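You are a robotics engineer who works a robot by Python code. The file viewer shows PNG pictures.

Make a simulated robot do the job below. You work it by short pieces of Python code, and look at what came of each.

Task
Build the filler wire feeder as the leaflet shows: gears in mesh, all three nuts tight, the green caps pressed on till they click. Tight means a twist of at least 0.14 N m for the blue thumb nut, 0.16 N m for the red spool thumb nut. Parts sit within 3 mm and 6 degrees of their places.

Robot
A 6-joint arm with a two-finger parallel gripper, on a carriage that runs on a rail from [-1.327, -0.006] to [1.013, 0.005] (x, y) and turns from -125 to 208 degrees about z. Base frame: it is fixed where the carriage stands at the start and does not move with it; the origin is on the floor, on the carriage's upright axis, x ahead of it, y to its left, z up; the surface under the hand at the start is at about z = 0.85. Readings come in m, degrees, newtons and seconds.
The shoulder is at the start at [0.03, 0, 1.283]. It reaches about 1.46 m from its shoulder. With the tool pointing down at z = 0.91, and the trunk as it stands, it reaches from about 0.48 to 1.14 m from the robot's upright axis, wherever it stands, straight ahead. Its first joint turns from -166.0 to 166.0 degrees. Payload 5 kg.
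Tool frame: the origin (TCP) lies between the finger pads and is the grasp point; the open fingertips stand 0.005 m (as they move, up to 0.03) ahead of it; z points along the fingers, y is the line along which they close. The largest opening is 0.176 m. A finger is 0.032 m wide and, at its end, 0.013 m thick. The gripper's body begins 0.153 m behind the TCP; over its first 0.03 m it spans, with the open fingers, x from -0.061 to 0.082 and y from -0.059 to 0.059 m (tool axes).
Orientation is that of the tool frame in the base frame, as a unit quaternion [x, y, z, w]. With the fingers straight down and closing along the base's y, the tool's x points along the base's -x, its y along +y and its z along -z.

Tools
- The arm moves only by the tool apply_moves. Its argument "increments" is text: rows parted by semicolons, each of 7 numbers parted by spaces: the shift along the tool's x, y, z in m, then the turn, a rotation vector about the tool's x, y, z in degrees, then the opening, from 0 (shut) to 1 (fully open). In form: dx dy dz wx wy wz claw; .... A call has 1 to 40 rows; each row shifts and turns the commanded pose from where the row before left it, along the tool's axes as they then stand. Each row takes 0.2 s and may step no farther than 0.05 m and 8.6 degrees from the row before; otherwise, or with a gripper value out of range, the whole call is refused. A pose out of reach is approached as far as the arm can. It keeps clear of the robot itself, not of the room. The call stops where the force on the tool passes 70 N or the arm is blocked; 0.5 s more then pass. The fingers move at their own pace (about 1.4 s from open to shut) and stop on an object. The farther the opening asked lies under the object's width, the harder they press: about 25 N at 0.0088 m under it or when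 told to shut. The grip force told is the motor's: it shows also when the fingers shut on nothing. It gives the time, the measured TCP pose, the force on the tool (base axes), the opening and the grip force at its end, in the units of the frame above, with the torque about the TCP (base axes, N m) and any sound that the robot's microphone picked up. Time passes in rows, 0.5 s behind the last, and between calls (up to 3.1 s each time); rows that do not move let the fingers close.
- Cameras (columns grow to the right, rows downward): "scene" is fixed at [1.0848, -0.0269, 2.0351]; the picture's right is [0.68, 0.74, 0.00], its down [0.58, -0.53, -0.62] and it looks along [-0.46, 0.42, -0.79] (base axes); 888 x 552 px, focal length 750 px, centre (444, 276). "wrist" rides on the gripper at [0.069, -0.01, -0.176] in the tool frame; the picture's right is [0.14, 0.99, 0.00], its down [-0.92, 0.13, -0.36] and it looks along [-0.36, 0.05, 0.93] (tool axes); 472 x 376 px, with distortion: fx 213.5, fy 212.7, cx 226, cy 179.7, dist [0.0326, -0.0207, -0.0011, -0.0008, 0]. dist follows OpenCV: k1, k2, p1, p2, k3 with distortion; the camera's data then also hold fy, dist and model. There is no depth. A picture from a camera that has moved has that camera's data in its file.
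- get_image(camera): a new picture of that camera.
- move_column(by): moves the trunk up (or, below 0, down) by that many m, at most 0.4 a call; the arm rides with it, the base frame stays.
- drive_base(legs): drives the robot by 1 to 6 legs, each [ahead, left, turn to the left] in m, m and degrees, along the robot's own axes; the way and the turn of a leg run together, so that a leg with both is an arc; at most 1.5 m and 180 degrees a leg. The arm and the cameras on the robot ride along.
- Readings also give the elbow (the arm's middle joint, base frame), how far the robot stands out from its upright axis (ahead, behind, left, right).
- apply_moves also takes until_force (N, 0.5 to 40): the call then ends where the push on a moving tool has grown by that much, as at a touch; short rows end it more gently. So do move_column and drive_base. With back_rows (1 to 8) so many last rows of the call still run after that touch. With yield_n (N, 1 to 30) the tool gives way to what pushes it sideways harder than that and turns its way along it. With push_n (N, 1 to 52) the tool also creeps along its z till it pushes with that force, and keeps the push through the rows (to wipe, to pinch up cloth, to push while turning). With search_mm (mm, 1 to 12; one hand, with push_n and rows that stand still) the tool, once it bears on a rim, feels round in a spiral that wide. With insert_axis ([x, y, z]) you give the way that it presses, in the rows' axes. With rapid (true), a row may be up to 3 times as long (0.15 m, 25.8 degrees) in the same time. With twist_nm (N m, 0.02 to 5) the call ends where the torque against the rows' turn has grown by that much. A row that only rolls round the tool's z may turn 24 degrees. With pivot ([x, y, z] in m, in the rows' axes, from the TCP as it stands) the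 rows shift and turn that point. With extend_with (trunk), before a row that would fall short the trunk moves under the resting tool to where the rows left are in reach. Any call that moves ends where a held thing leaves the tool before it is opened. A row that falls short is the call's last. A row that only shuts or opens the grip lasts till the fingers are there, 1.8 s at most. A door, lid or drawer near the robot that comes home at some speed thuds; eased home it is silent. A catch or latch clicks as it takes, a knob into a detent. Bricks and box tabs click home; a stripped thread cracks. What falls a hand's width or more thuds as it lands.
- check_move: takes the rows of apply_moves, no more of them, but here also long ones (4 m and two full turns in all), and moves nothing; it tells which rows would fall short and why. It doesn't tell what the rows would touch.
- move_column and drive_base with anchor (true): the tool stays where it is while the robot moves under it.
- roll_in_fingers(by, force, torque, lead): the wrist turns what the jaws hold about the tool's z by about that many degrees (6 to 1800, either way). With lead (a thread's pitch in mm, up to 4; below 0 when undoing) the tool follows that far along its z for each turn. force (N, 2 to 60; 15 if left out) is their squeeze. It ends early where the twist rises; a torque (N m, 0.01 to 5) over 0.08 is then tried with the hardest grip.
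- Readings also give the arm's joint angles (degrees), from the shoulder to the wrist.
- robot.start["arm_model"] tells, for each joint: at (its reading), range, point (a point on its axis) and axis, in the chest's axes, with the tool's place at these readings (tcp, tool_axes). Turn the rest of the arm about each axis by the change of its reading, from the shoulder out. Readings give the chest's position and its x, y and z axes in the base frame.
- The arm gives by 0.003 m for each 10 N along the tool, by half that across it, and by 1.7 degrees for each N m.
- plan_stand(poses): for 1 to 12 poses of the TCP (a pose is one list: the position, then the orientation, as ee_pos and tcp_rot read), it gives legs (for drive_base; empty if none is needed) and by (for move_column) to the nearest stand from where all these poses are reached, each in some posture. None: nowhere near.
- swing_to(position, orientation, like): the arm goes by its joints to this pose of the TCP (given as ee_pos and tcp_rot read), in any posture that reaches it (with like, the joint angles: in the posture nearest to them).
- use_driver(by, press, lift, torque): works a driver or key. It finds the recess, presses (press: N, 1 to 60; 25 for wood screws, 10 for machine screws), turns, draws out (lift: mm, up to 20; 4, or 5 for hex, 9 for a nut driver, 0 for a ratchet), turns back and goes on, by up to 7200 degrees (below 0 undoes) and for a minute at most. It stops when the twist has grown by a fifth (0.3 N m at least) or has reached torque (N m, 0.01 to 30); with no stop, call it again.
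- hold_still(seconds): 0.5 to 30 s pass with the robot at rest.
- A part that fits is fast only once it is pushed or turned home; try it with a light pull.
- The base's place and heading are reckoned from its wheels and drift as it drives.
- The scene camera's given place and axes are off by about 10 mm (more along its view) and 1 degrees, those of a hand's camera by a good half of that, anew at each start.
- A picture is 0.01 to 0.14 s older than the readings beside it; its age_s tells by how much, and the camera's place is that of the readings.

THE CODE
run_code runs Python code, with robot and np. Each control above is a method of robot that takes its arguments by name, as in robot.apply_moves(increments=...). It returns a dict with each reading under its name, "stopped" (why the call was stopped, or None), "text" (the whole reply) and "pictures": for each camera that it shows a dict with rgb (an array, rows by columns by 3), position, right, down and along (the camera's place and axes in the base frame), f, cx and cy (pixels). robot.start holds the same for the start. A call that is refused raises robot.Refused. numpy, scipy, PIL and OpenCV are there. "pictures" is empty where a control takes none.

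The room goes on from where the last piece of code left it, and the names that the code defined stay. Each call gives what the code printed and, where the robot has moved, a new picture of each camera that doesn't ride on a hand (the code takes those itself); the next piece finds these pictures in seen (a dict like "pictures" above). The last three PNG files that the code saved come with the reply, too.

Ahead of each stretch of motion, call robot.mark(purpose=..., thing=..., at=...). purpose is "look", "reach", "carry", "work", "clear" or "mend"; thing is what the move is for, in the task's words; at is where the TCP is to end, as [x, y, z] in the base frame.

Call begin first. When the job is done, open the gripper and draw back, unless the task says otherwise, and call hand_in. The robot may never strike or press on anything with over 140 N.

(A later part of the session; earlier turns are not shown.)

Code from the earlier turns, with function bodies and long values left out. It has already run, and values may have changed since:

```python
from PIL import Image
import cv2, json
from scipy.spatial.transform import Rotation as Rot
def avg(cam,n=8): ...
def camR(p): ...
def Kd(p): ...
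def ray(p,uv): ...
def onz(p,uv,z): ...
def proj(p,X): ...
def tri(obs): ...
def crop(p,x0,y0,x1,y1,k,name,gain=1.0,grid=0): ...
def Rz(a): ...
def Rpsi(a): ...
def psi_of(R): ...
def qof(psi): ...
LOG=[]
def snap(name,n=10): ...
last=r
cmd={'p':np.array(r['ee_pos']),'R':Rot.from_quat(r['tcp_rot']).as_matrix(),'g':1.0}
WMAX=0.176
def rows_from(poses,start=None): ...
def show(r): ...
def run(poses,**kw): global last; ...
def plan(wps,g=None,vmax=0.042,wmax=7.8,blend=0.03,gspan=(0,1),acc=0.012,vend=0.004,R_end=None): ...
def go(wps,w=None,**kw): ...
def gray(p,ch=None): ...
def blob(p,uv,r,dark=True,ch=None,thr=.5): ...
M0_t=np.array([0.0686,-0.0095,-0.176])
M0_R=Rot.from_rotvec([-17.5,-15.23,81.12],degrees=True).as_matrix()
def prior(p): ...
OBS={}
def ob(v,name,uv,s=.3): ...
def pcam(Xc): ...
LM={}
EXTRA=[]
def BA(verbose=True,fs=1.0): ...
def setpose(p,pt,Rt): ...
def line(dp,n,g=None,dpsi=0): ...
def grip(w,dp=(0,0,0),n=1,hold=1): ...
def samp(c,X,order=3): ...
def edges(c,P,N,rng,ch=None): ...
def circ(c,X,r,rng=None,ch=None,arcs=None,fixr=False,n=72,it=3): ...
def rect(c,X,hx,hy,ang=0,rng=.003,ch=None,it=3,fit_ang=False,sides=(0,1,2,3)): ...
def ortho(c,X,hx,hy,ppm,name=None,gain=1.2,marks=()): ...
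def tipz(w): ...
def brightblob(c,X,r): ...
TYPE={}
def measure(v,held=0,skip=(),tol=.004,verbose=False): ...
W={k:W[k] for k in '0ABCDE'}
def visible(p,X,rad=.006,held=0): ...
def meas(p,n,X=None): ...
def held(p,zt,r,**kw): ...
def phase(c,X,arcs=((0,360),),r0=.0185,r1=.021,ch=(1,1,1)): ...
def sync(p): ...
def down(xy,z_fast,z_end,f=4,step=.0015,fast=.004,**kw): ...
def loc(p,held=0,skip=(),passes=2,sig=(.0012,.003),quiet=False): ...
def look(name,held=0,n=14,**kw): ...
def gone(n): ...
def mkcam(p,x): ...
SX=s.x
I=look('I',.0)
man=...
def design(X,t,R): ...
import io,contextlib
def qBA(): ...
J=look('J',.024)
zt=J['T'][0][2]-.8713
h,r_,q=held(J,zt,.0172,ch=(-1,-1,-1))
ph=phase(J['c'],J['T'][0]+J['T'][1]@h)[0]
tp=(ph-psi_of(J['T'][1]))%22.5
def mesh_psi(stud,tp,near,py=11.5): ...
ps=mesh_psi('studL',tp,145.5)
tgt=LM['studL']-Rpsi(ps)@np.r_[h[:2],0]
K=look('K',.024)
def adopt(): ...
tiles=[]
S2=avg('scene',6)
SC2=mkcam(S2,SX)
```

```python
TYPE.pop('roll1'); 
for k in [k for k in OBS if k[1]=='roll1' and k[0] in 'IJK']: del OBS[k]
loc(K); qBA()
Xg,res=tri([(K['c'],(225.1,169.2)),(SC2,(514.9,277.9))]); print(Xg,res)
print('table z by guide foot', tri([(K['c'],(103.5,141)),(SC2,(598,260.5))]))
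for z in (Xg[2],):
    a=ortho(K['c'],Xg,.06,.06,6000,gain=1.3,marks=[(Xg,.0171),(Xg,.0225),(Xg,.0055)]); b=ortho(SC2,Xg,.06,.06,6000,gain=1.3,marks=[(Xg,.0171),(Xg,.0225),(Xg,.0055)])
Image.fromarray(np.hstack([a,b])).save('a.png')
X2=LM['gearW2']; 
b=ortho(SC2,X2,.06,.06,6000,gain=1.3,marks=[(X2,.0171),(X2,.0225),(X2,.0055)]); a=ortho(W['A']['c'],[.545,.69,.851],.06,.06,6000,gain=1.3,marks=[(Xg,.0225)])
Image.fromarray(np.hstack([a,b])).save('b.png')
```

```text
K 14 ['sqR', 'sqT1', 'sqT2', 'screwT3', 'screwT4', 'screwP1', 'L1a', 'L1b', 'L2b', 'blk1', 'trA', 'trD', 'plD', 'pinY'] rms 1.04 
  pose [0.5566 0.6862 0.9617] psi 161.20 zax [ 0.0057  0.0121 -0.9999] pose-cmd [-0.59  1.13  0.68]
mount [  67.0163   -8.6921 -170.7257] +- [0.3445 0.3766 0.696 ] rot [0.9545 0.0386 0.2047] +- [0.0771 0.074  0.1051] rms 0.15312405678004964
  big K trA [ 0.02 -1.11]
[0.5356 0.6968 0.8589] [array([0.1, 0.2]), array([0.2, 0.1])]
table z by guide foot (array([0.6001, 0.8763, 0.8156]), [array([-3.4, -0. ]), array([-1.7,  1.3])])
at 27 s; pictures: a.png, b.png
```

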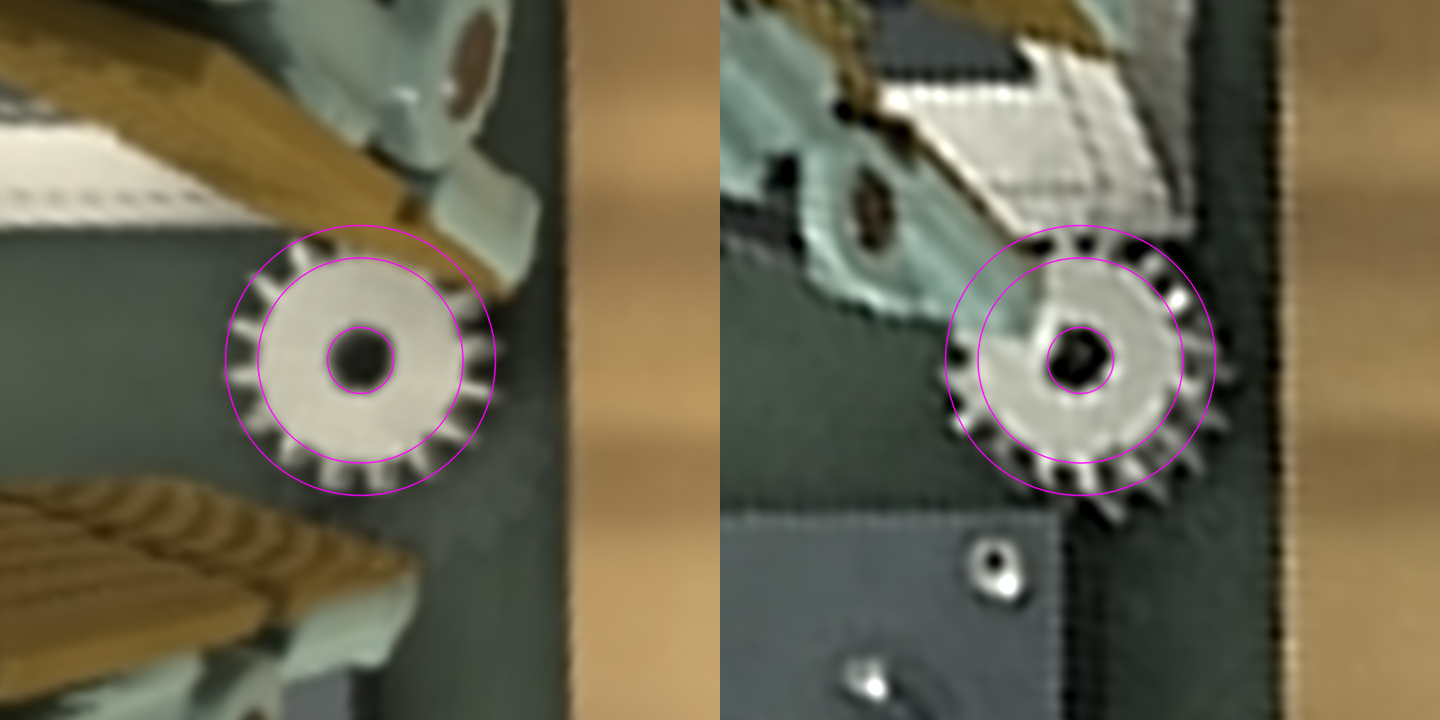

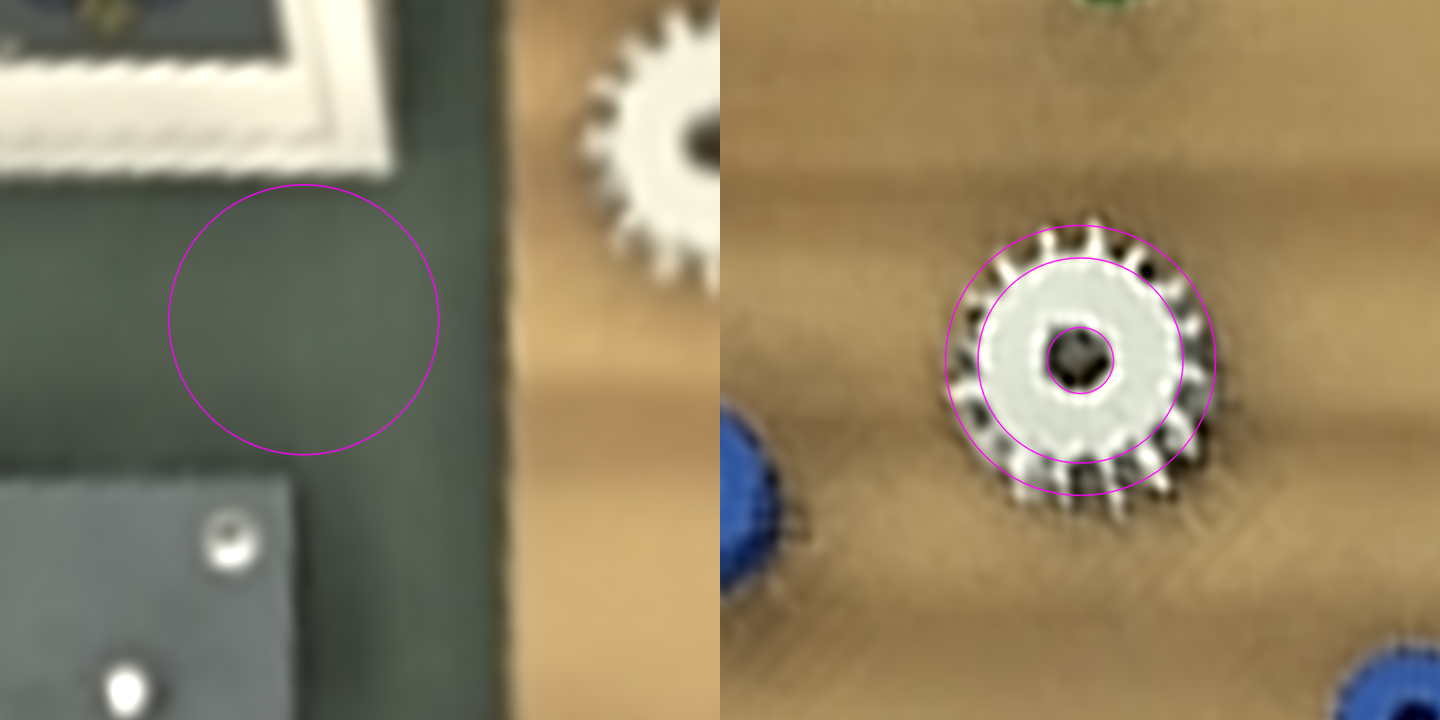

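```python
for k in [k for k in OBS if k==('K','trA')]: del OBS[k]
qBA(); print(K['T'][0],K['T'][1][:,2],cmd['R'][:,2])
Xg=circ(K['c'],[.5356,.6968,.8595],.0171,ch=(-1,-1,-1),arcs=[(140,400)])[0]; print(Xg)
def fing(c,th,s,w):
    n=np.array([np.cos(np.radians(th)),np.sin(np.radians(th))]); t=np.array([-n[1],n[0]]); o=np.array(c[:2])+s*t
    return o,[np.array([o+sg*n*a+t*b for a in np.linspace(w/2,w/2+.013,5) for b in np.linspace(-.016,.016,33)]) for sg in(1,-1)]
def clear(P):
    tray=.5712-P[:,0]; pl=np.hypot(np.maximum(P[:,0]-.536,0),np.maximum(P[:,1]-.668,0)); lf=np.hypot(np.maximum(P[:,0]-.552,0),np.maximum(.7207-P[:,1],0))
    return tray.min(),pl.min(),lf.min()
for th in(-26,-30,-33):
  for s_ in(-.012,-.014,-.016):
    o,(a,b)=fing(Xg,th,s_,.049); print(th,s_,np.round(np.array(clear(np.vstack([a,b])))*1000,1))
o,_=fing(Xg,-30,-.014,.049)
sync(K); cmd['R']=Rot.from_matrix([K['T'][1],K['T'][1],cmd['R']]).mean().as_matrix()
robot.mark(purpose='mend',thing='white gear',at=[o[0],o[1],0.882])
go([(np.r_[o,.935],65),(np.r_[o,.900],60)],w=.049,blend=.015)
L=look('L'); crop(L,0,0,472,376,3,'b.png',1.2,20)
```

```text
mount [  67.0198   -8.6792 -170.946 ] +- [0.3443 0.3777 0.7321] rot [0.9608 0.0376 0.2048] +- [0.0771 0.0738 0.1053] rms 0.13480364893429436
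[0.5566 0.6861 0.9616] [ 0.0056  0.0112 -0.9999] [ 0.004   0.0088 -1.    ]
[0.5355 0.697  0.8595]
-26 -0.012 [0.3 9.2 3.6]
-26 -0.014 [1.1 8.3 5.4]
-26 -0.016 [2.  7.5 7.2]
-30 -0.012 [1.3 6.7 1.5]
-30 -0.014 [2.3 5.7 3.2]
-30 -0.016 [3.3 4.7 4.9]
-33 -0.012 [2.1 4.8 0. ]
-33 -0.014 [3.2 3.7 1.6]
-33 -0.016 [4.3 2.6 3.3]
t 31.1 pos [0.5276, 0.6831, 0.8992] psi 60.00 zax [-0.001   0.0017 -1.    ] F [-0.4, -0.3, -0.3] T [0.03, 0.05, 0.01] w 0.0495 gf 0.1 stop None
   > joints allow a turn about the tool's z of: [160.0, -180.0]
   meas-cmd mm [-0.9 -1.8 -0.8]
L 8 ['sqR', 'screwT4', 'screwP2', 'blk1', 'trD', 'pL2', 'pR1', 'pR2'] rms 0.56 
  pose [0.5285 0.684  0.8992] psi 60.15 zax [ 0.     -0.0009 -1.    ] pose-cmd [ 0.04 -0.94 -0.84]
at 31 s; pictures: scene, b.png
```

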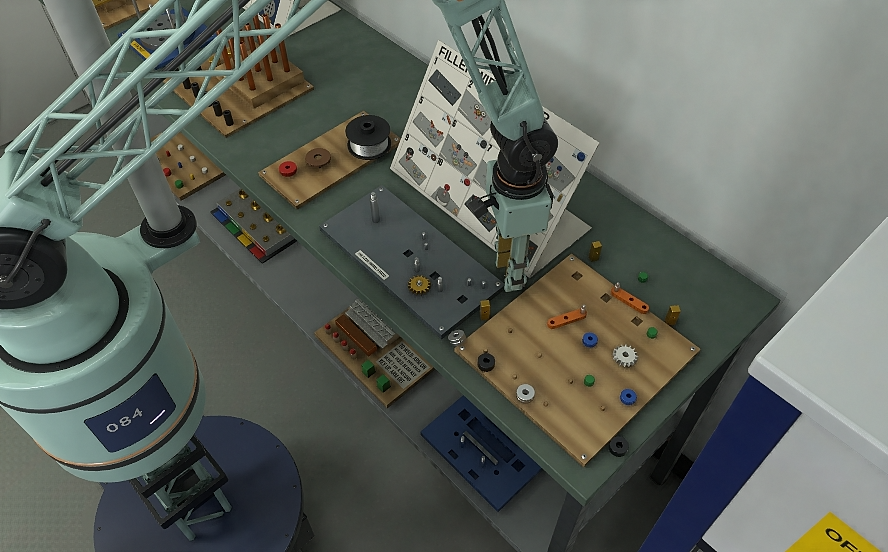

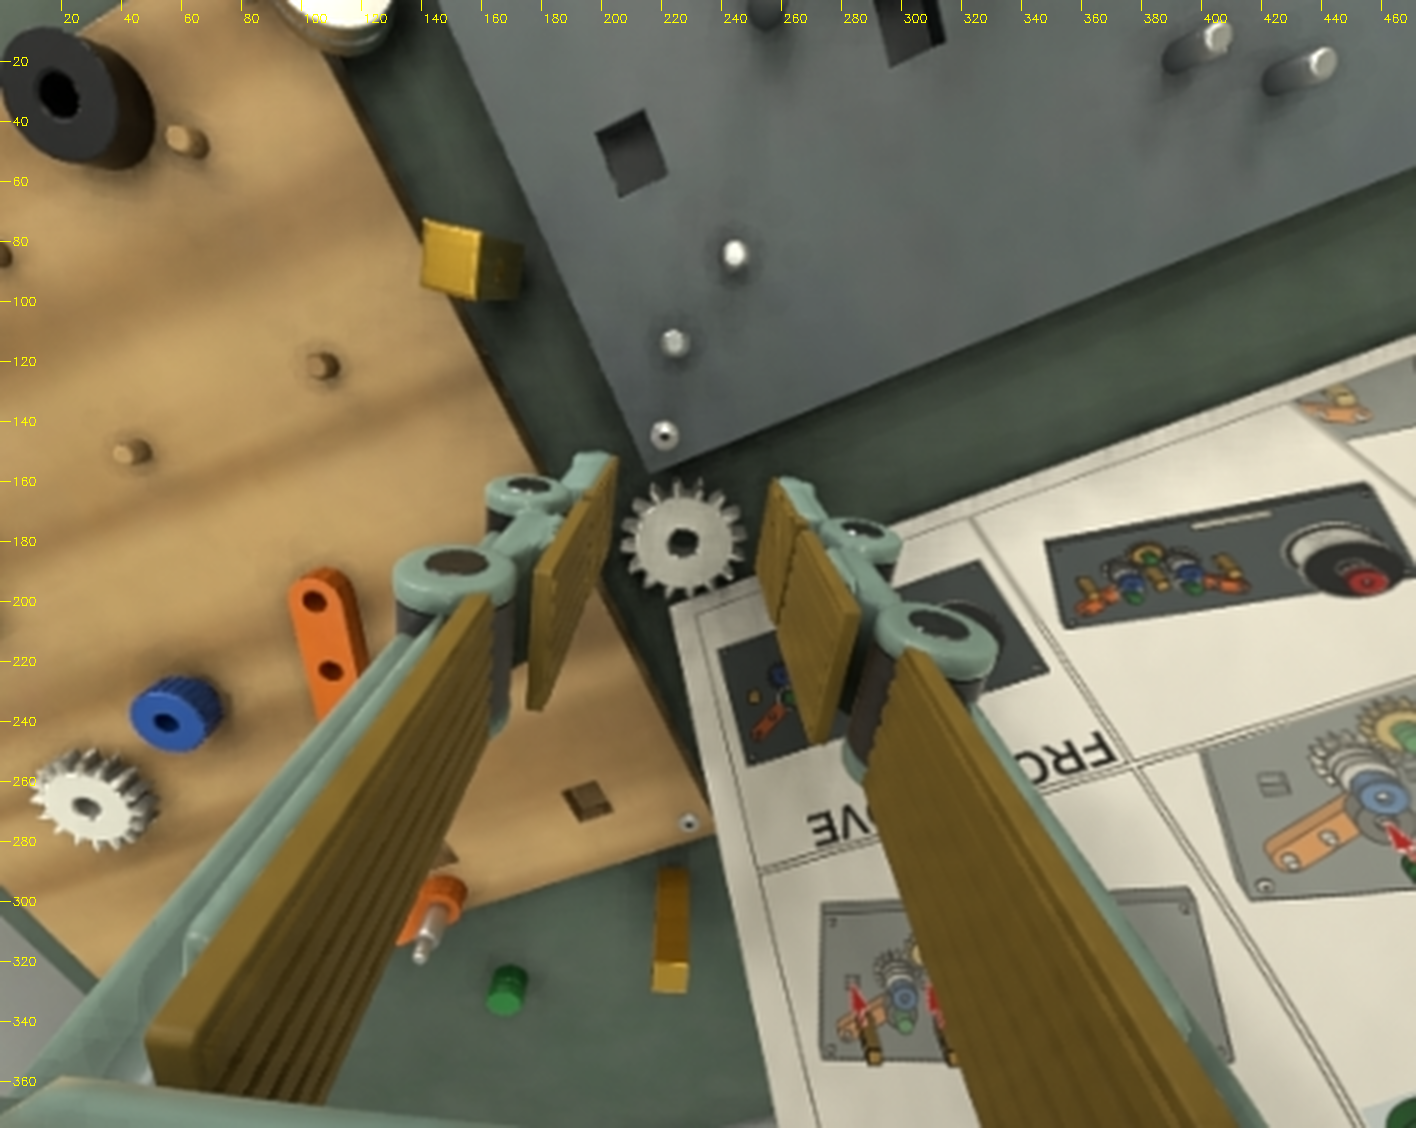

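```python
Xl,r_,q=circ(L['c'],Xg,.0171,ch=(-1,-1,-1)); print(Xl,r_,q)
Xk=circ(K['c'],Xg,.0171,ch=(-1,-1,-1),arcs=[(140,400)])[0]
Xg,res=tri([(L['c'],proj(L['c'],Xl)),(K['c'],proj(K['c'],Xk)),(SC2,(514.9,277.9))]); print(Xg,res,phase(L['c'],Xg))
o,(a,b)=fing(Xg,-30,-.014,.0495)
im=ortho(L['c'],[Xg[0],Xg[1],.8605],.06,.05,9000,'a.png',1.5,marks=[(Xg,.0225)]+[(p_,.0002) for p_ in np.vstack([a,b])[::2]])
# slide: centre shift, turn, side offset
PATH=[]
for f in np.linspace(0,1,9)[1:]:
    sh=np.array([-.009,-.0015])*min(1,f*2.2); ff=np.clip((f-.125)/.875,0,1); th=-30*(1-ff); s_=-.014*(1-ff**1.3)
    o_,(a,b)=fing(Xg[:2]+sh,th,s_,.0495); PATH.append((o_,th+90)); print(round(f,2),np.round(np.array(clear(np.vstack([a,b])))*1000,1))
```

```text
[0.5358 0.6972 0.8595] 0.0172202864121495 0.13596127777521624
[0.5355 0.6969 0.8595] [array([ 0.1, -0.3]), array([ 0.1, -0.1]), array([ 0.2, -0.1])] (np.float64(6.969159036775657), np.float64(47.26161115789101))
0.12 [4.5 3.5 3.6]
0.25 [5.3 4.3 5.4]
0.38 [6.2 5.2 6.8]
0.5 [6.6 6.7 7.8]
0.62 [5.9 9.5 8.3]
0.75 [ 5.7 10.4  8.7]
0.88 [ 6.  10.8  9. ]
1.0 [ 6.9 11.4  9.3]
at 31 s; pictures: a.png
```

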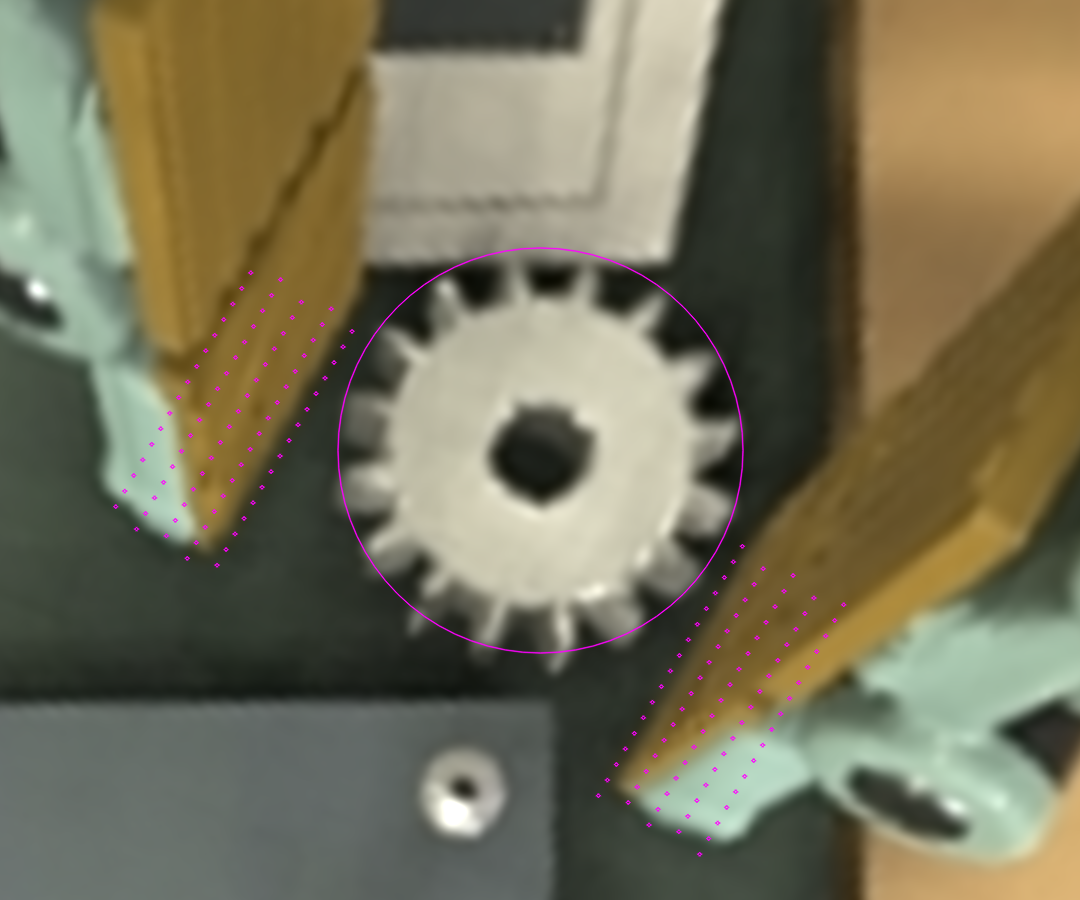

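```python
sync(L)
robot.mark(purpose='mend',thing='white gear',at=[PATH[-1][0][0],PATH[-1][0][1],0.881])
r=down(o,0.8945,0.876,f=3,step=.0015)
z=cmd['p'][2]
if z<0.884:
    zs=z+.0015
    ps=[(np.r_[o,zs],Rpsi(60),cmd['g'])]+[(np.r_[a,zs],Rpsi(b),cmd['g']) for a,b in PATH]
    r=run(ps,until_force=6); cmd['psi']=90
    M=look('M',.024); crop(M,150,110,310,240,7,'b.png',1.4,10)
```

```text
t 34.5 pos [0.5277, 0.6861, 0.8804] psi 60.00 zax [-0.001   0.0017 -1.    ] F [0.2, -0.1, 0.1] T [-0.03, 0.05, 0.0] w 0.0495 gf 0.0 stop stopped in row 14: the force on the tool changed by as much as was asked; the commanded pose now lies on the row's line, as far along as the tool got
   > joints allow a turn about the tool's z of: [160.0, -180.0]
   > stopped in row 14: the force on the tool changed by as much as was asked; the commanded pose now lies on the row's line, as far along as the tool got
   meas-cmd mm [-0.8  1.3  4.4]
   stop z 0.8804 0.8791
t 36.8 pos [0.5269, 0.6955, 0.8829] psi 89.84 zax [ 0.0014 -0.0042 -1.    ] F [0.1, 1.1, 0.5] T [0.02, -0.03, 0.0] w 0.0495 gf 0.1 stop None
   > joints allow a turn about the tool's z of: [190.0, -150.0]
   meas-cmd mm [0.4 0.1 1.7]
M 7 ['sqM', 'sqR', 'screwP2', 'L1a', 'L1b', 'pR1', 'pR2'] rms 1.21 
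  pose [0.5268 0.6962 0.8811] psi 90.04 zax [ 0.0029 -0.0023 -1.    ] pose-cmd [ 0.27  0.84 -0.09]
at 37 s; pictures: scene, b.png
```

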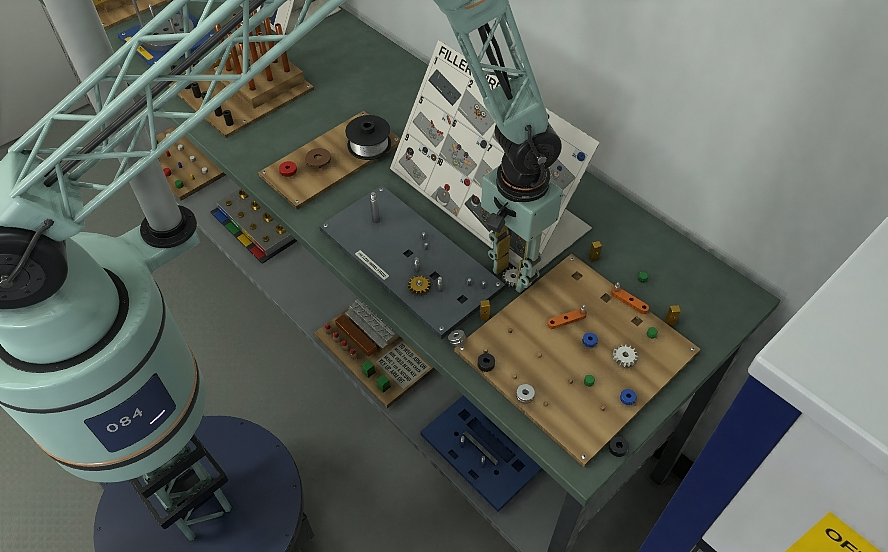

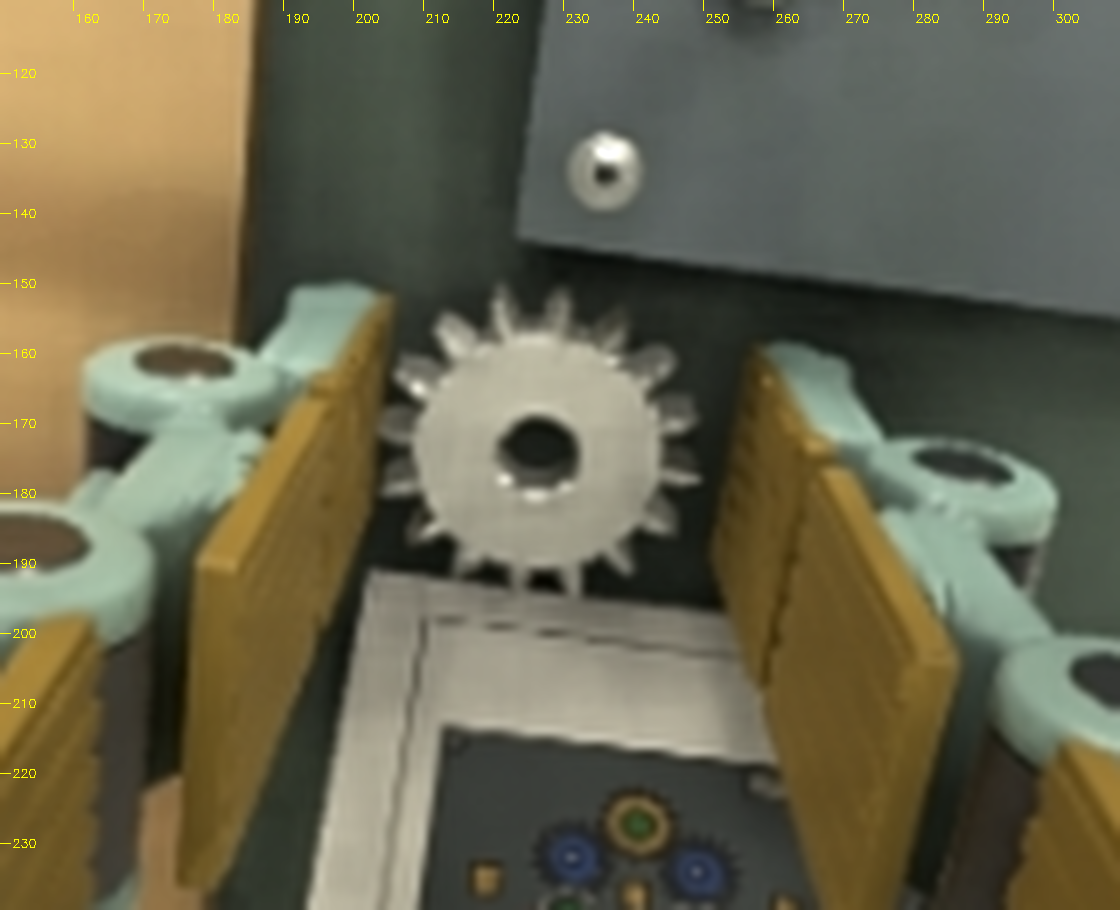

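```python
X,r_,q=circ(M['c'],[.528,.697,.8595],.0171,ch=(-1,-1,-1)); ph=phase(M['c'],X)[0]; print(X,r_,q,ph)
want=ph-11.25; ps=90+((want-90+11.25)%22.5-11.25); print(ps)
sync(M)
q=np.r_[X[:2],.8811]
robot.mark(purpose='mend',thing='white gear',at=list(q))
run([(q,Rpsi(ps),cmd['g'])]+[(q,Rpsi(ps),.033/WMAX)]*2); cmd['psi']=ps
N=look('N',.024); zt=N['T'][0][2]-.8596; print(zt,held(N,zt,.0171,ch=(-1,-1,-1)))
robot.mark(purpose='carry',thing='white gear',at=[0.394,0.565,0.897])
go([(q+[0,-.002,.028],ps)],vmax=.008,acc=.004)
O=look('O',.024); h,r_,qq=held(O,zt,.0171,ch=(-1,-1,-1)); print(h,r_,qq)
def pair(ps,name,box=(185,135,275,215),k=8,gain=1.4):
    x0,y0,x1,y1=box
    Image.fromarray(np.hstack([cv2.resize(np.clip(p['rgb'][y0:y1,x0:x1]*gain,0,255).astype(np.uint8),None,fx=k,fy=k,interpolation=cv2.INTER_LANCZOS4) for p in ps])).save(name)
pair([N,O],'a.png')
```

```text
[0.5291 0.698  0.8595] 0.01696308219876626 0.14408988671661432 21.362346366647483
100.11234636664749
Traceback (most recent call last):
  File "code30", line 7, in <module>
    run([(q,Rpsi(ps),cmd['g'])]+[(q,Rpsi(ps),.033/WMAX)]*2); cmd['psi']=ps
    ~~~^^^^^^^^^^^^^^^^^^^^^^^^^^^^^^^^^^^^^^^^^^^^^^^^^^^^
  File "code6", line 19, in run
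    r=robot.apply_moves(increments=rows_from(poses),**kw); last=r
Refused: row 1 steps farther than a row can; nothing moved
at 37 s; pictures: scene
```

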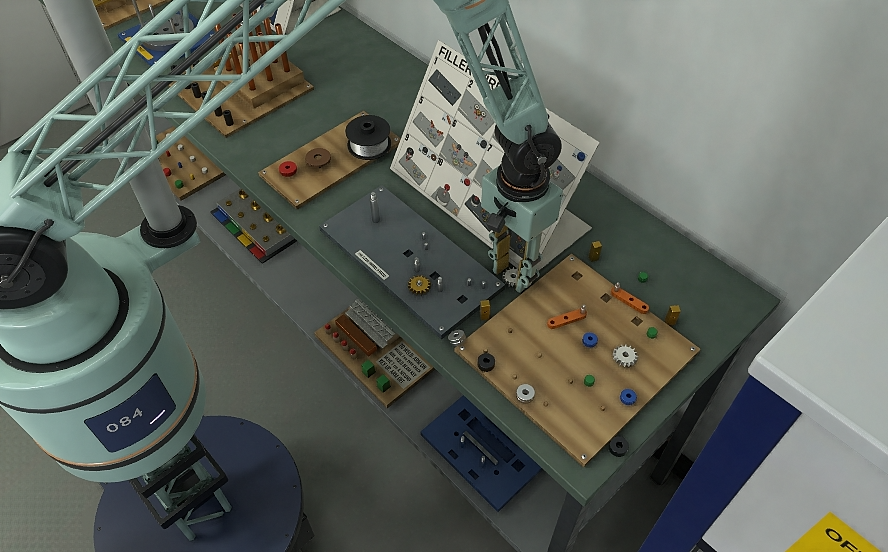

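```python
q=np.array([.5272,.6968,.8811]); print(np.array(clear(np.vstack(fing(q,ps-90,0,.0495)[1])))*1000)
robot.mark(purpose='mend',thing='white gear',at=list(q))
run([((q+cmd['p'])/2,Rpsi((ps+90)/2),cmd['g']),(q,Rpsi(ps),cmd['g'])]+[(q,Rpsi(ps),.033/WMAX)]*2); cmd['psi']=ps
N=look('N',.024); zt=N['T'][0][2]-.8596; print(zt,held(N,zt,.0171,ch=(-1,-1,-1)))
robot.mark(purpose='carry',thing='white gear',at=[0.394,0.565,0.897])
go([(q+[0,-.002,.028],ps)],vmax=.008,acc=.004)
O=look('O',.024); h,r_,qq=held(O,zt,.0171,ch=(-1,-1,-1)); print(h,r_,qq)
def pair(ps,name,box=(185,135,275,215),k=8,gain=1.4):
    x0,y0,x1,y1=box
    Image.fromarray(np.hstack([cv2.resize(np.clip(p['rgb'][y0:y1,x0:x1]*gain,0,255).astype(np.uint8),None,fx=k,fy=k,interpolation=cv2.INTER_LANCZOS4) for p in ps])).save(name)
pair([N,O],'a.png')
```

```text
[4.0272 6.4205 3.2323]
t 38.3 pos [0.5255, 0.6974, 0.8823] psi 100.07 zax [ 0.0031 -0.0026 -1.    ] F [-0.2, 0.4, 0.4] T [0.0, -0.02, 0.0] w 0.044 gf 23.9 stop None
   > mean force: [-0.11, 0.41, 0.03]
   > joints allow a turn about the tool's z of: [200.0, -140.0]
   meas-cmd mm [-1.7  0.6  1.2]
N 9 ['sqM', 'sqR', 'sqT2', 'screwP2', 'L1a', 'L1b', 'pL1', 'pR1', 'pR2'] rms 1.47 
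  pose [0.527  0.6977 0.8818] psi 100.17 zax [ 0.0004 -0.0016 -1.    ] pose-cmd [-0.18  0.9   0.72]
0.022218265813351956 (array([-0.0004,  0.0001,  0.0222]), np.float64(0.016995148555473256), 0.11846961493296884)
t 39.7 pos [0.5269, 0.6945, 0.909] psi 100.07 zax [ 0.0002 -0.0028 -1.    ] F [0.1, 0.2, -0.4] T [-0.01, 0.02, 0.02] w 0.044 gf 24.1 stop None
   > joints allow a turn about the tool's z of: [200.0, -140.0]
   meas-cmd mm [-0.3 -0.3 -0.1]
O 13 ['sqL', 'sqM', 'sqR', 'sqT2', 'screwP2', 'L1a', 'L1b', 'L2b', 'pinY', 'pL1', 'pL2', 'pR1', 'pR2'] rms 1.12 
  pose [0.5279 0.6947 0.9083] psi 100.16 zax [ 0.0007 -0.002  -1.    ] pose-cmd [ 0.71 -0.13 -0.85]
[-0.0002  0.0001  0.0222] 0.016949192480498865 0.12986470097250175
at 40 s; pictures: scene, a.png
```

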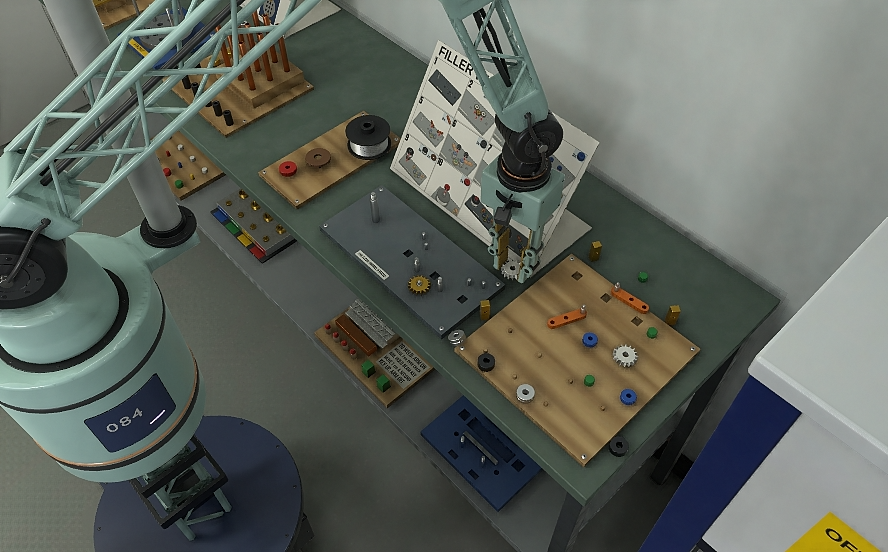

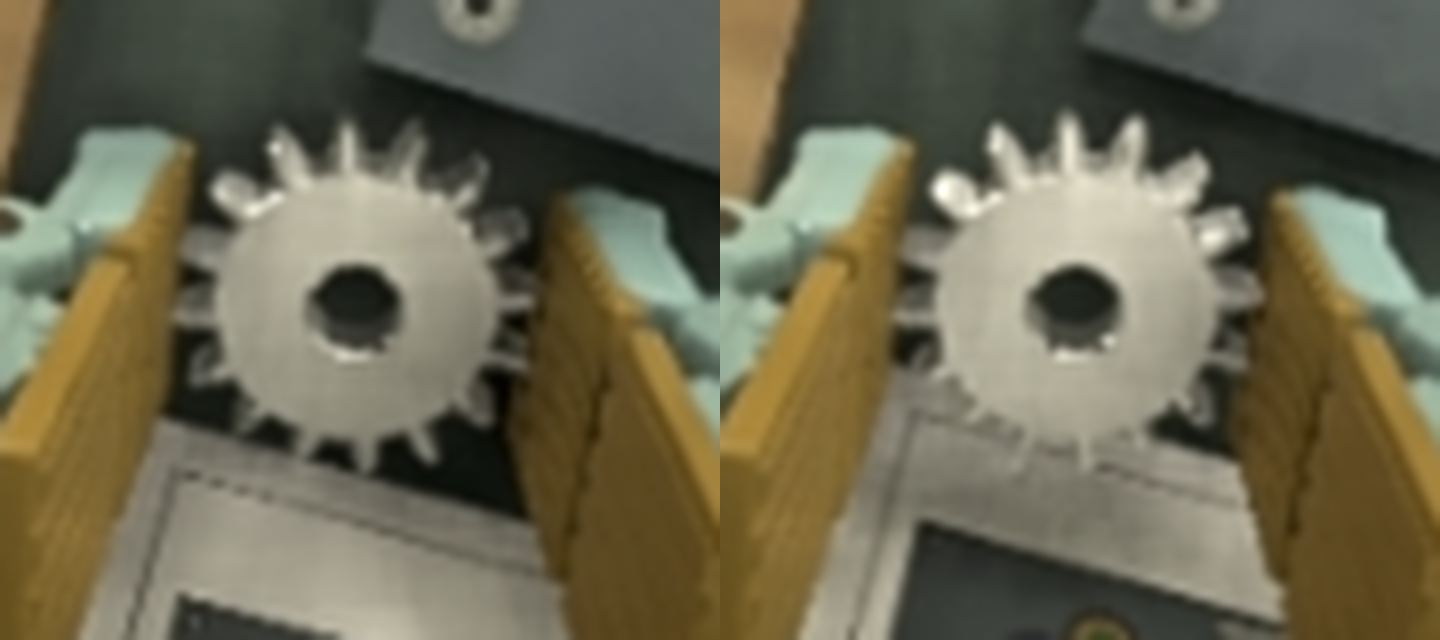

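```python
_meas2=meas
def meas(p,n,X=None):
    k,a=TYPE[n]; X=LM[n] if X is None else X
    if k=='tip':
        d=X-p['c']['position']; az=np.degrees(np.arctan2(d[1],d[0])); sl=np.hypot(d[0],d[1])/abs(d[2])
        arcs=None if sl<.08 else [(az-105,az+105)]
        Y,r,q=circ(p['c'],X,a,rng=.002,ch=(-1,-1,-1),arcs=arcs,fixr=True); return Y,q<.4,.5,q
    return _meas2(p,n,X)
for n in ('pL1','pL2','pR1','pR2'): TYPE[n]=('tip',.0035)
TYPE.pop('pinY',None)
for k in [k for k in OBS if k[1]=='pinY' and k[0] not in '0EI']: del OBS[k]
for (v,n) in list(OBS):
    if n in('pL1','pL2','pR1','pR2') and v not in '0A':
        Y,ok,s,q=meas(W[v],n); ob(v,n,proj(W[v]['c'],Y),.5)
for v in 'LMNO': W[v]['sig']=[.0007]*3+[.0025]*3
qBA(); print([(n,LM[n]) for n in('pinY','studL','studR','pL1','pL2','pR1','pR2','sqL','sqM','sqR')])
loc(O)
h,r_,qq=held(O,zt,.0171,ch=(-1,-1,-1)); print(h,held(N,zt,.0171,ch=(-1,-1,-1)))
ph=phase(N['c'],N['T'][0]+N['T'][1]@h)[0]; tp=(ph-psi_of(N['T'][1]))%22.5; print(ph,tp)
ps=mesh_psi('studL',tp,145.5); print(ps)
```

```text
mount [  67.0227   -8.5768 -170.7068] +- [0.3014 0.302  0.6295] rot [0.9854 0.0276 0.1883] +- [0.0617 0.0643 0.0985] rms 0.18381639093748803
[('pinY', array([0.4267, 0.5421, 0.8823])), ('studL', array([0.3937, 0.5653, 0.9027])), ('studR', array([0.4601, 0.5656, 0.9027])), ('pL1', array([0.3644, 0.616 , 0.8799])), ('pL2', array([0.3406, 0.6307, 0.8799])), ('pR1', array([0.4884, 0.6166, 0.8798])), ('pR2', array([0.512 , 0.6316, 0.8798])), ('sqL', array([0.3488, 0.5815, 0.8658])), ('sqM', array([0.4266, 0.582 , 0.8657])), ('sqR', array([0.5044, 0.5824, 0.8657]))]
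O 13 ['sqL', 'sqM', 'sqR', 'sqT2', 'screwP2', 'L1a', 'L1b', 'L2b', 'plC', 'pL1', 'pL2', 'pR1', 'pR2'] rms 0.55 
  pose [0.5277 0.6944 0.9084] psi 100.14 zax [ 0.0021 -0.0026 -1.    ] pose-cmd [ 0.5  -0.37 -0.73]
[-0.0001  0.0001  0.0222] (array([-0.0004,  0.0001,  0.0222]), np.float64(0.016972358911153545), 0.11521123277397854)
20.596353023004106 10.454295686525398
144.1568117266528
at 40 s; pictures: none, as the robot has not moved
```

```python
sync(O); h=np.array([-.0003,.0001,.0222])
tgt=LM['studL']-Rpsi(ps)@np.r_[h[:2],0]; tgt[2]=0.939
robot.mark(purpose='carry',thing='white gear',at=[tgt[0],tgt[1],0.8975])
go([(np.r_[cmd['p'][:2]+[-.01,-.01],.952],103),(np.r_[tgt[:2],.955],ps),(tgt,ps)],blend=.025,vmax=.028,wmax=6,acc=.008)
P_=look('P',.024); h2=held(P_,zt,.0171,ch=(-1,-1,-1)); print(h2)
pt,Rt=P_['T']; err=LM['studL']-(pt+Rt@np.r_[h2[0][:2],.032]); print('err',err*1000)
print('yellow',circ(P_['c'],[.4267,.5421,.876],.0174,ch=(-1,-1,2)),phase(P_['c'],[.4267,.5421,.876],ch=(1,1,-2),arcs=[(-120,105)]))
crop(P_,0,0,472,376,3,'b.png',1.2,20)
```

```text
t 42.9 pos [0.3916, 0.5662, 0.9408] psi 144.11 zax [-0.0038 -0.0051 -1.    ] F [-0.8, -0.3, 0.6] T [0.06, -0.02, -0.03] w 0.044 gf 24.1 stop None
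   > joints allow a turn about the tool's z of: [240.0, -100.0]
   meas-cmd mm [-2.4  1.   1.8]
P 7 ['sqM', 'sqR', 'screwP2', 'plC', 'labA', 'pR1', 'pR2'] rms 0.46 
  pose [0.3929 0.5657 0.9405] psi 144.13 zax [-0.0023 -0.0036 -1.    ] pose-cmd [-1.07  0.48  1.47]
(array([-0.0005,  0.0002,  0.0222]), np.float64(0.017034907388990765), 0.20322384375865907)
err [ 1.3153 -0.3953 -5.7276]
yellow (array([0.4265, 0.5423, 0.876 ]), np.float64(0.01702954306541027), 0.06541630577106308) (np.float64(11.840381376563649), np.float64(24.961317741585685))
at 43 s; pictures: scene, b.png
```

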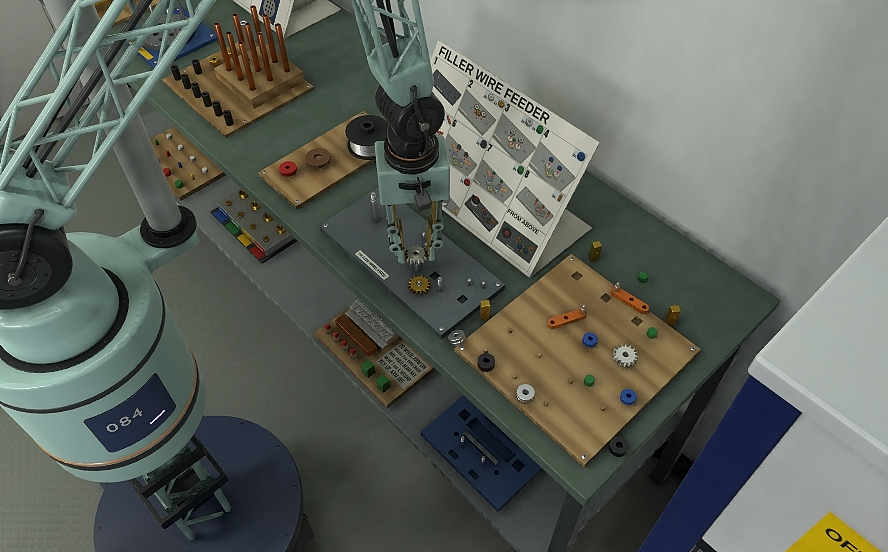

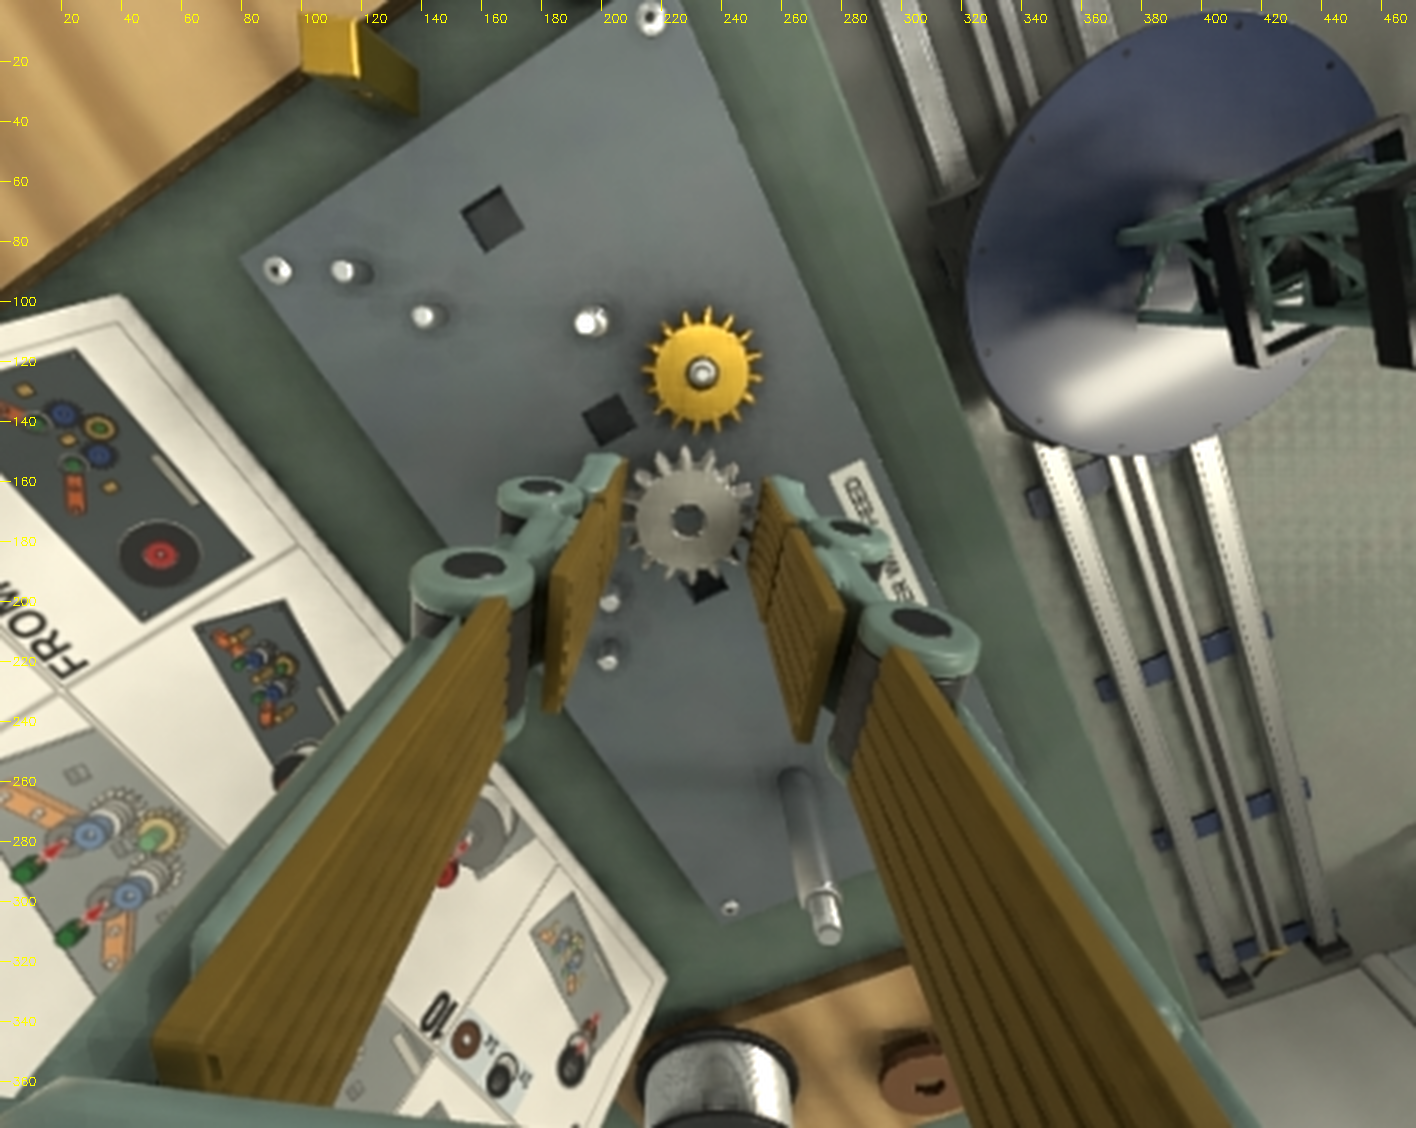

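```python
sync(P_)
r=down(cmd['p']+err,0.9365,0.8935,f=7,step=.0025)
Q=look('Q',.024); pt,Rt=Q['T']; h3=held(Q,zt,.0171,ch=(-1,-1,-1)); X=pt+Rt@h3[0]; print(h3,X)
ortho(Q['c'],X,.06,.05,9000,'a.png',1.5,marks=[(X,.0055),(LM['studL'],.0005)])
```

```text
t 47.2 pos [0.3928, 0.5653, 0.8983] psi 144.00 zax [ 0.0019 -0.0006 -1.    ] F [-2.6, -1.8, 0.6] T [0.0, 0.11, -0.01] w 0.044 gf 23.8 stop stopped in row 19: the force on the tool changed by as much as was asked; the commanded pose now lies on the row's line, as far along as the tool got
   > joints allow a turn about the tool's z of: [240.0, -110.0]
   > stopped in row 19: the force on the tool changed by as much as was asked; the commanded pose now lies on the row's line, as far along as the tool got
   meas-cmd mm [-1.4  0.   4.8]
   stop z 0.8983 0.8976
Q 6 ['sqL', 'sqR', 'screwP2', 'plC', 'pR1', 'pR2'] rms 0.57 
  pose [0.3946 0.5654 0.898 ] psi 144.13 zax [ 0.0004 -0.     -1.    ] pose-cmd [0.36 0.14 0.01]
(array([-0.0004,  0.0002,  0.0222]), np.float64(0.017058909791082544), 0.18250886346142714) [0.3941 0.5655 0.8757]
at 47 s; pictures: scene, a.png
```

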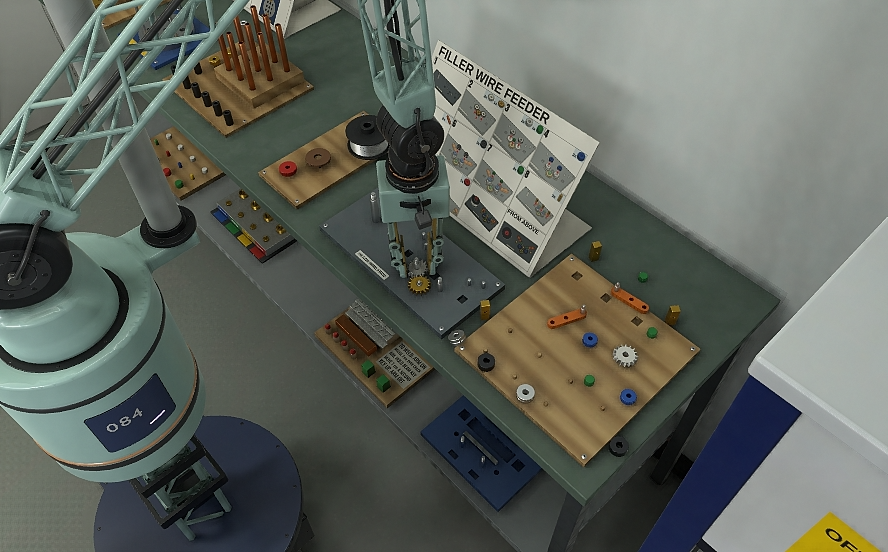

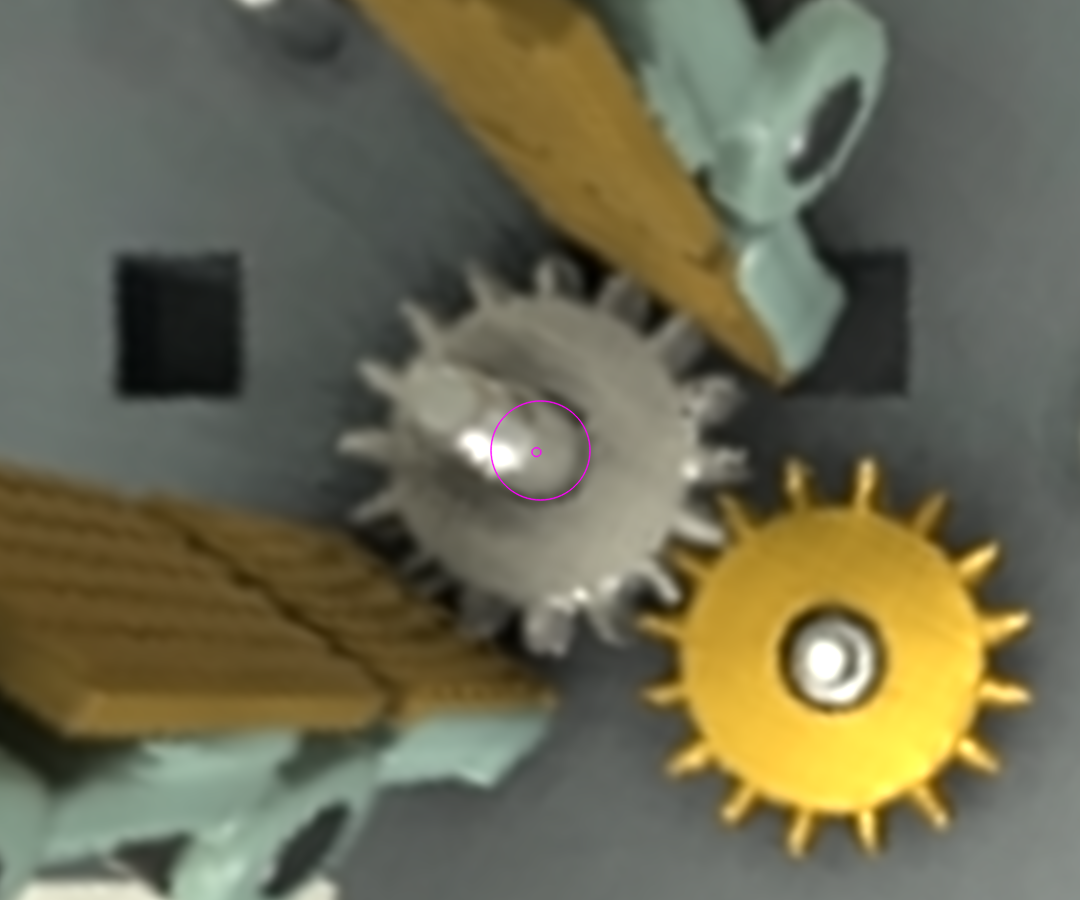

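```python
def sync(p,k=.5):
    cmd['p']=cmd['p']+k*(p['T'][0]-cmd['p'])
cmd['p']=np.array([.395,.5654,.898])
robot.mark(purpose='clear',thing='white gear',at=[0.395,0.5654,0.955])
grip(0.054)
R1=look('R',.024); print('white L',circ(R1['c'],[.3937,.5653,.8757],.0171,ch=(-1,-1,-1)),'yellow',phase(R1['c'],[.4267,.5421,.876],ch=(1,1,-2),arcs=[(-120,105)]))
sync(R1)
gx,gy=LM['gearW2'][:2]
robot.mark(purpose='reach',thing='white gear',at=[gx,gy,0.893])
go([(np.r_[cmd['p'][:2],0.962],144.2),([gx,gy,0.955],183.7),([gx,gy,0.8932],183.7)],w=0.056,blend=.03,vend=.003)
T1=look('S',.0)
X,r_,q=circ(T1['c'],LM['gearW2'],.0171,ch=(-1,-1,-1)); print(X,r_,q,phase(T1['c'],X))
crop(T1,0,0,472,376,3,'b.png',1.2,20)
```

```text
t 48.0 pos [0.3951, 0.5663, 0.8974] psi 144.00 zax [ 0.0038 -0.0012 -1.    ] F [0.6, 0.4, 1.1] T [-0.02, -0.04, -0.01] w 0.0538 gf 0.0 stop None
   > mean force: [-1.4, -0.04, 0.43]
   > joints allow a turn about the tool's z of: [240.0, -110.0]
   meas-cmd mm [ 0.1  0.9 -0.6]
R 8 ['sqL', 'sqR', 'screwP2', 'plC', 'pL1', 'pL2', 'pR1', 'pR2'] rms 0.59 
  pose [0.3961 0.5654 0.8979] psi 144.15 zax [ 0.0011 -0.001  -1.    ] pose-cmd [ 1.09  0.04 -0.12]
white L (array([0.3938, 0.5655, 0.8757]), np.float64(0.017017453444788028), 0.1725838557821106) yellow (np.float64(11.685142427252684), np.float64(27.66503335294395))
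t 51.8 pos [0.7952, 0.7093, 0.8921] psi -176.45 zax [ 0.0022 -0.0059 -1.    ] F [-0.2, -0.7, 0.2] T [0.01, -0.02, 0.01] w 0.0559 gf 0.1 stop None
   > joints allow a turn about the tool's z of: [300.0, -40.0]
   meas-cmd mm [-0.7 -0.3 -1.1]
S 8 ['screwT2', 'gearW2', 'L1a', 'L1b', 'blue1', 'blue2', 'blk2', 'trC'] rms 1.86 
  pose [0.7956 0.7096 0.8922] psi -176.32 zax [-0.0014 -0.0015 -1.    ] pose-cmd [-0.22  0.07 -0.95]
[0.7963 0.7097 0.8714] 0.016991039084942056 0.13101156707395098 (np.float64(14.731941618814297), np.float64(36.569140639808275))
at 52 s; pictures: scene, b.png
```

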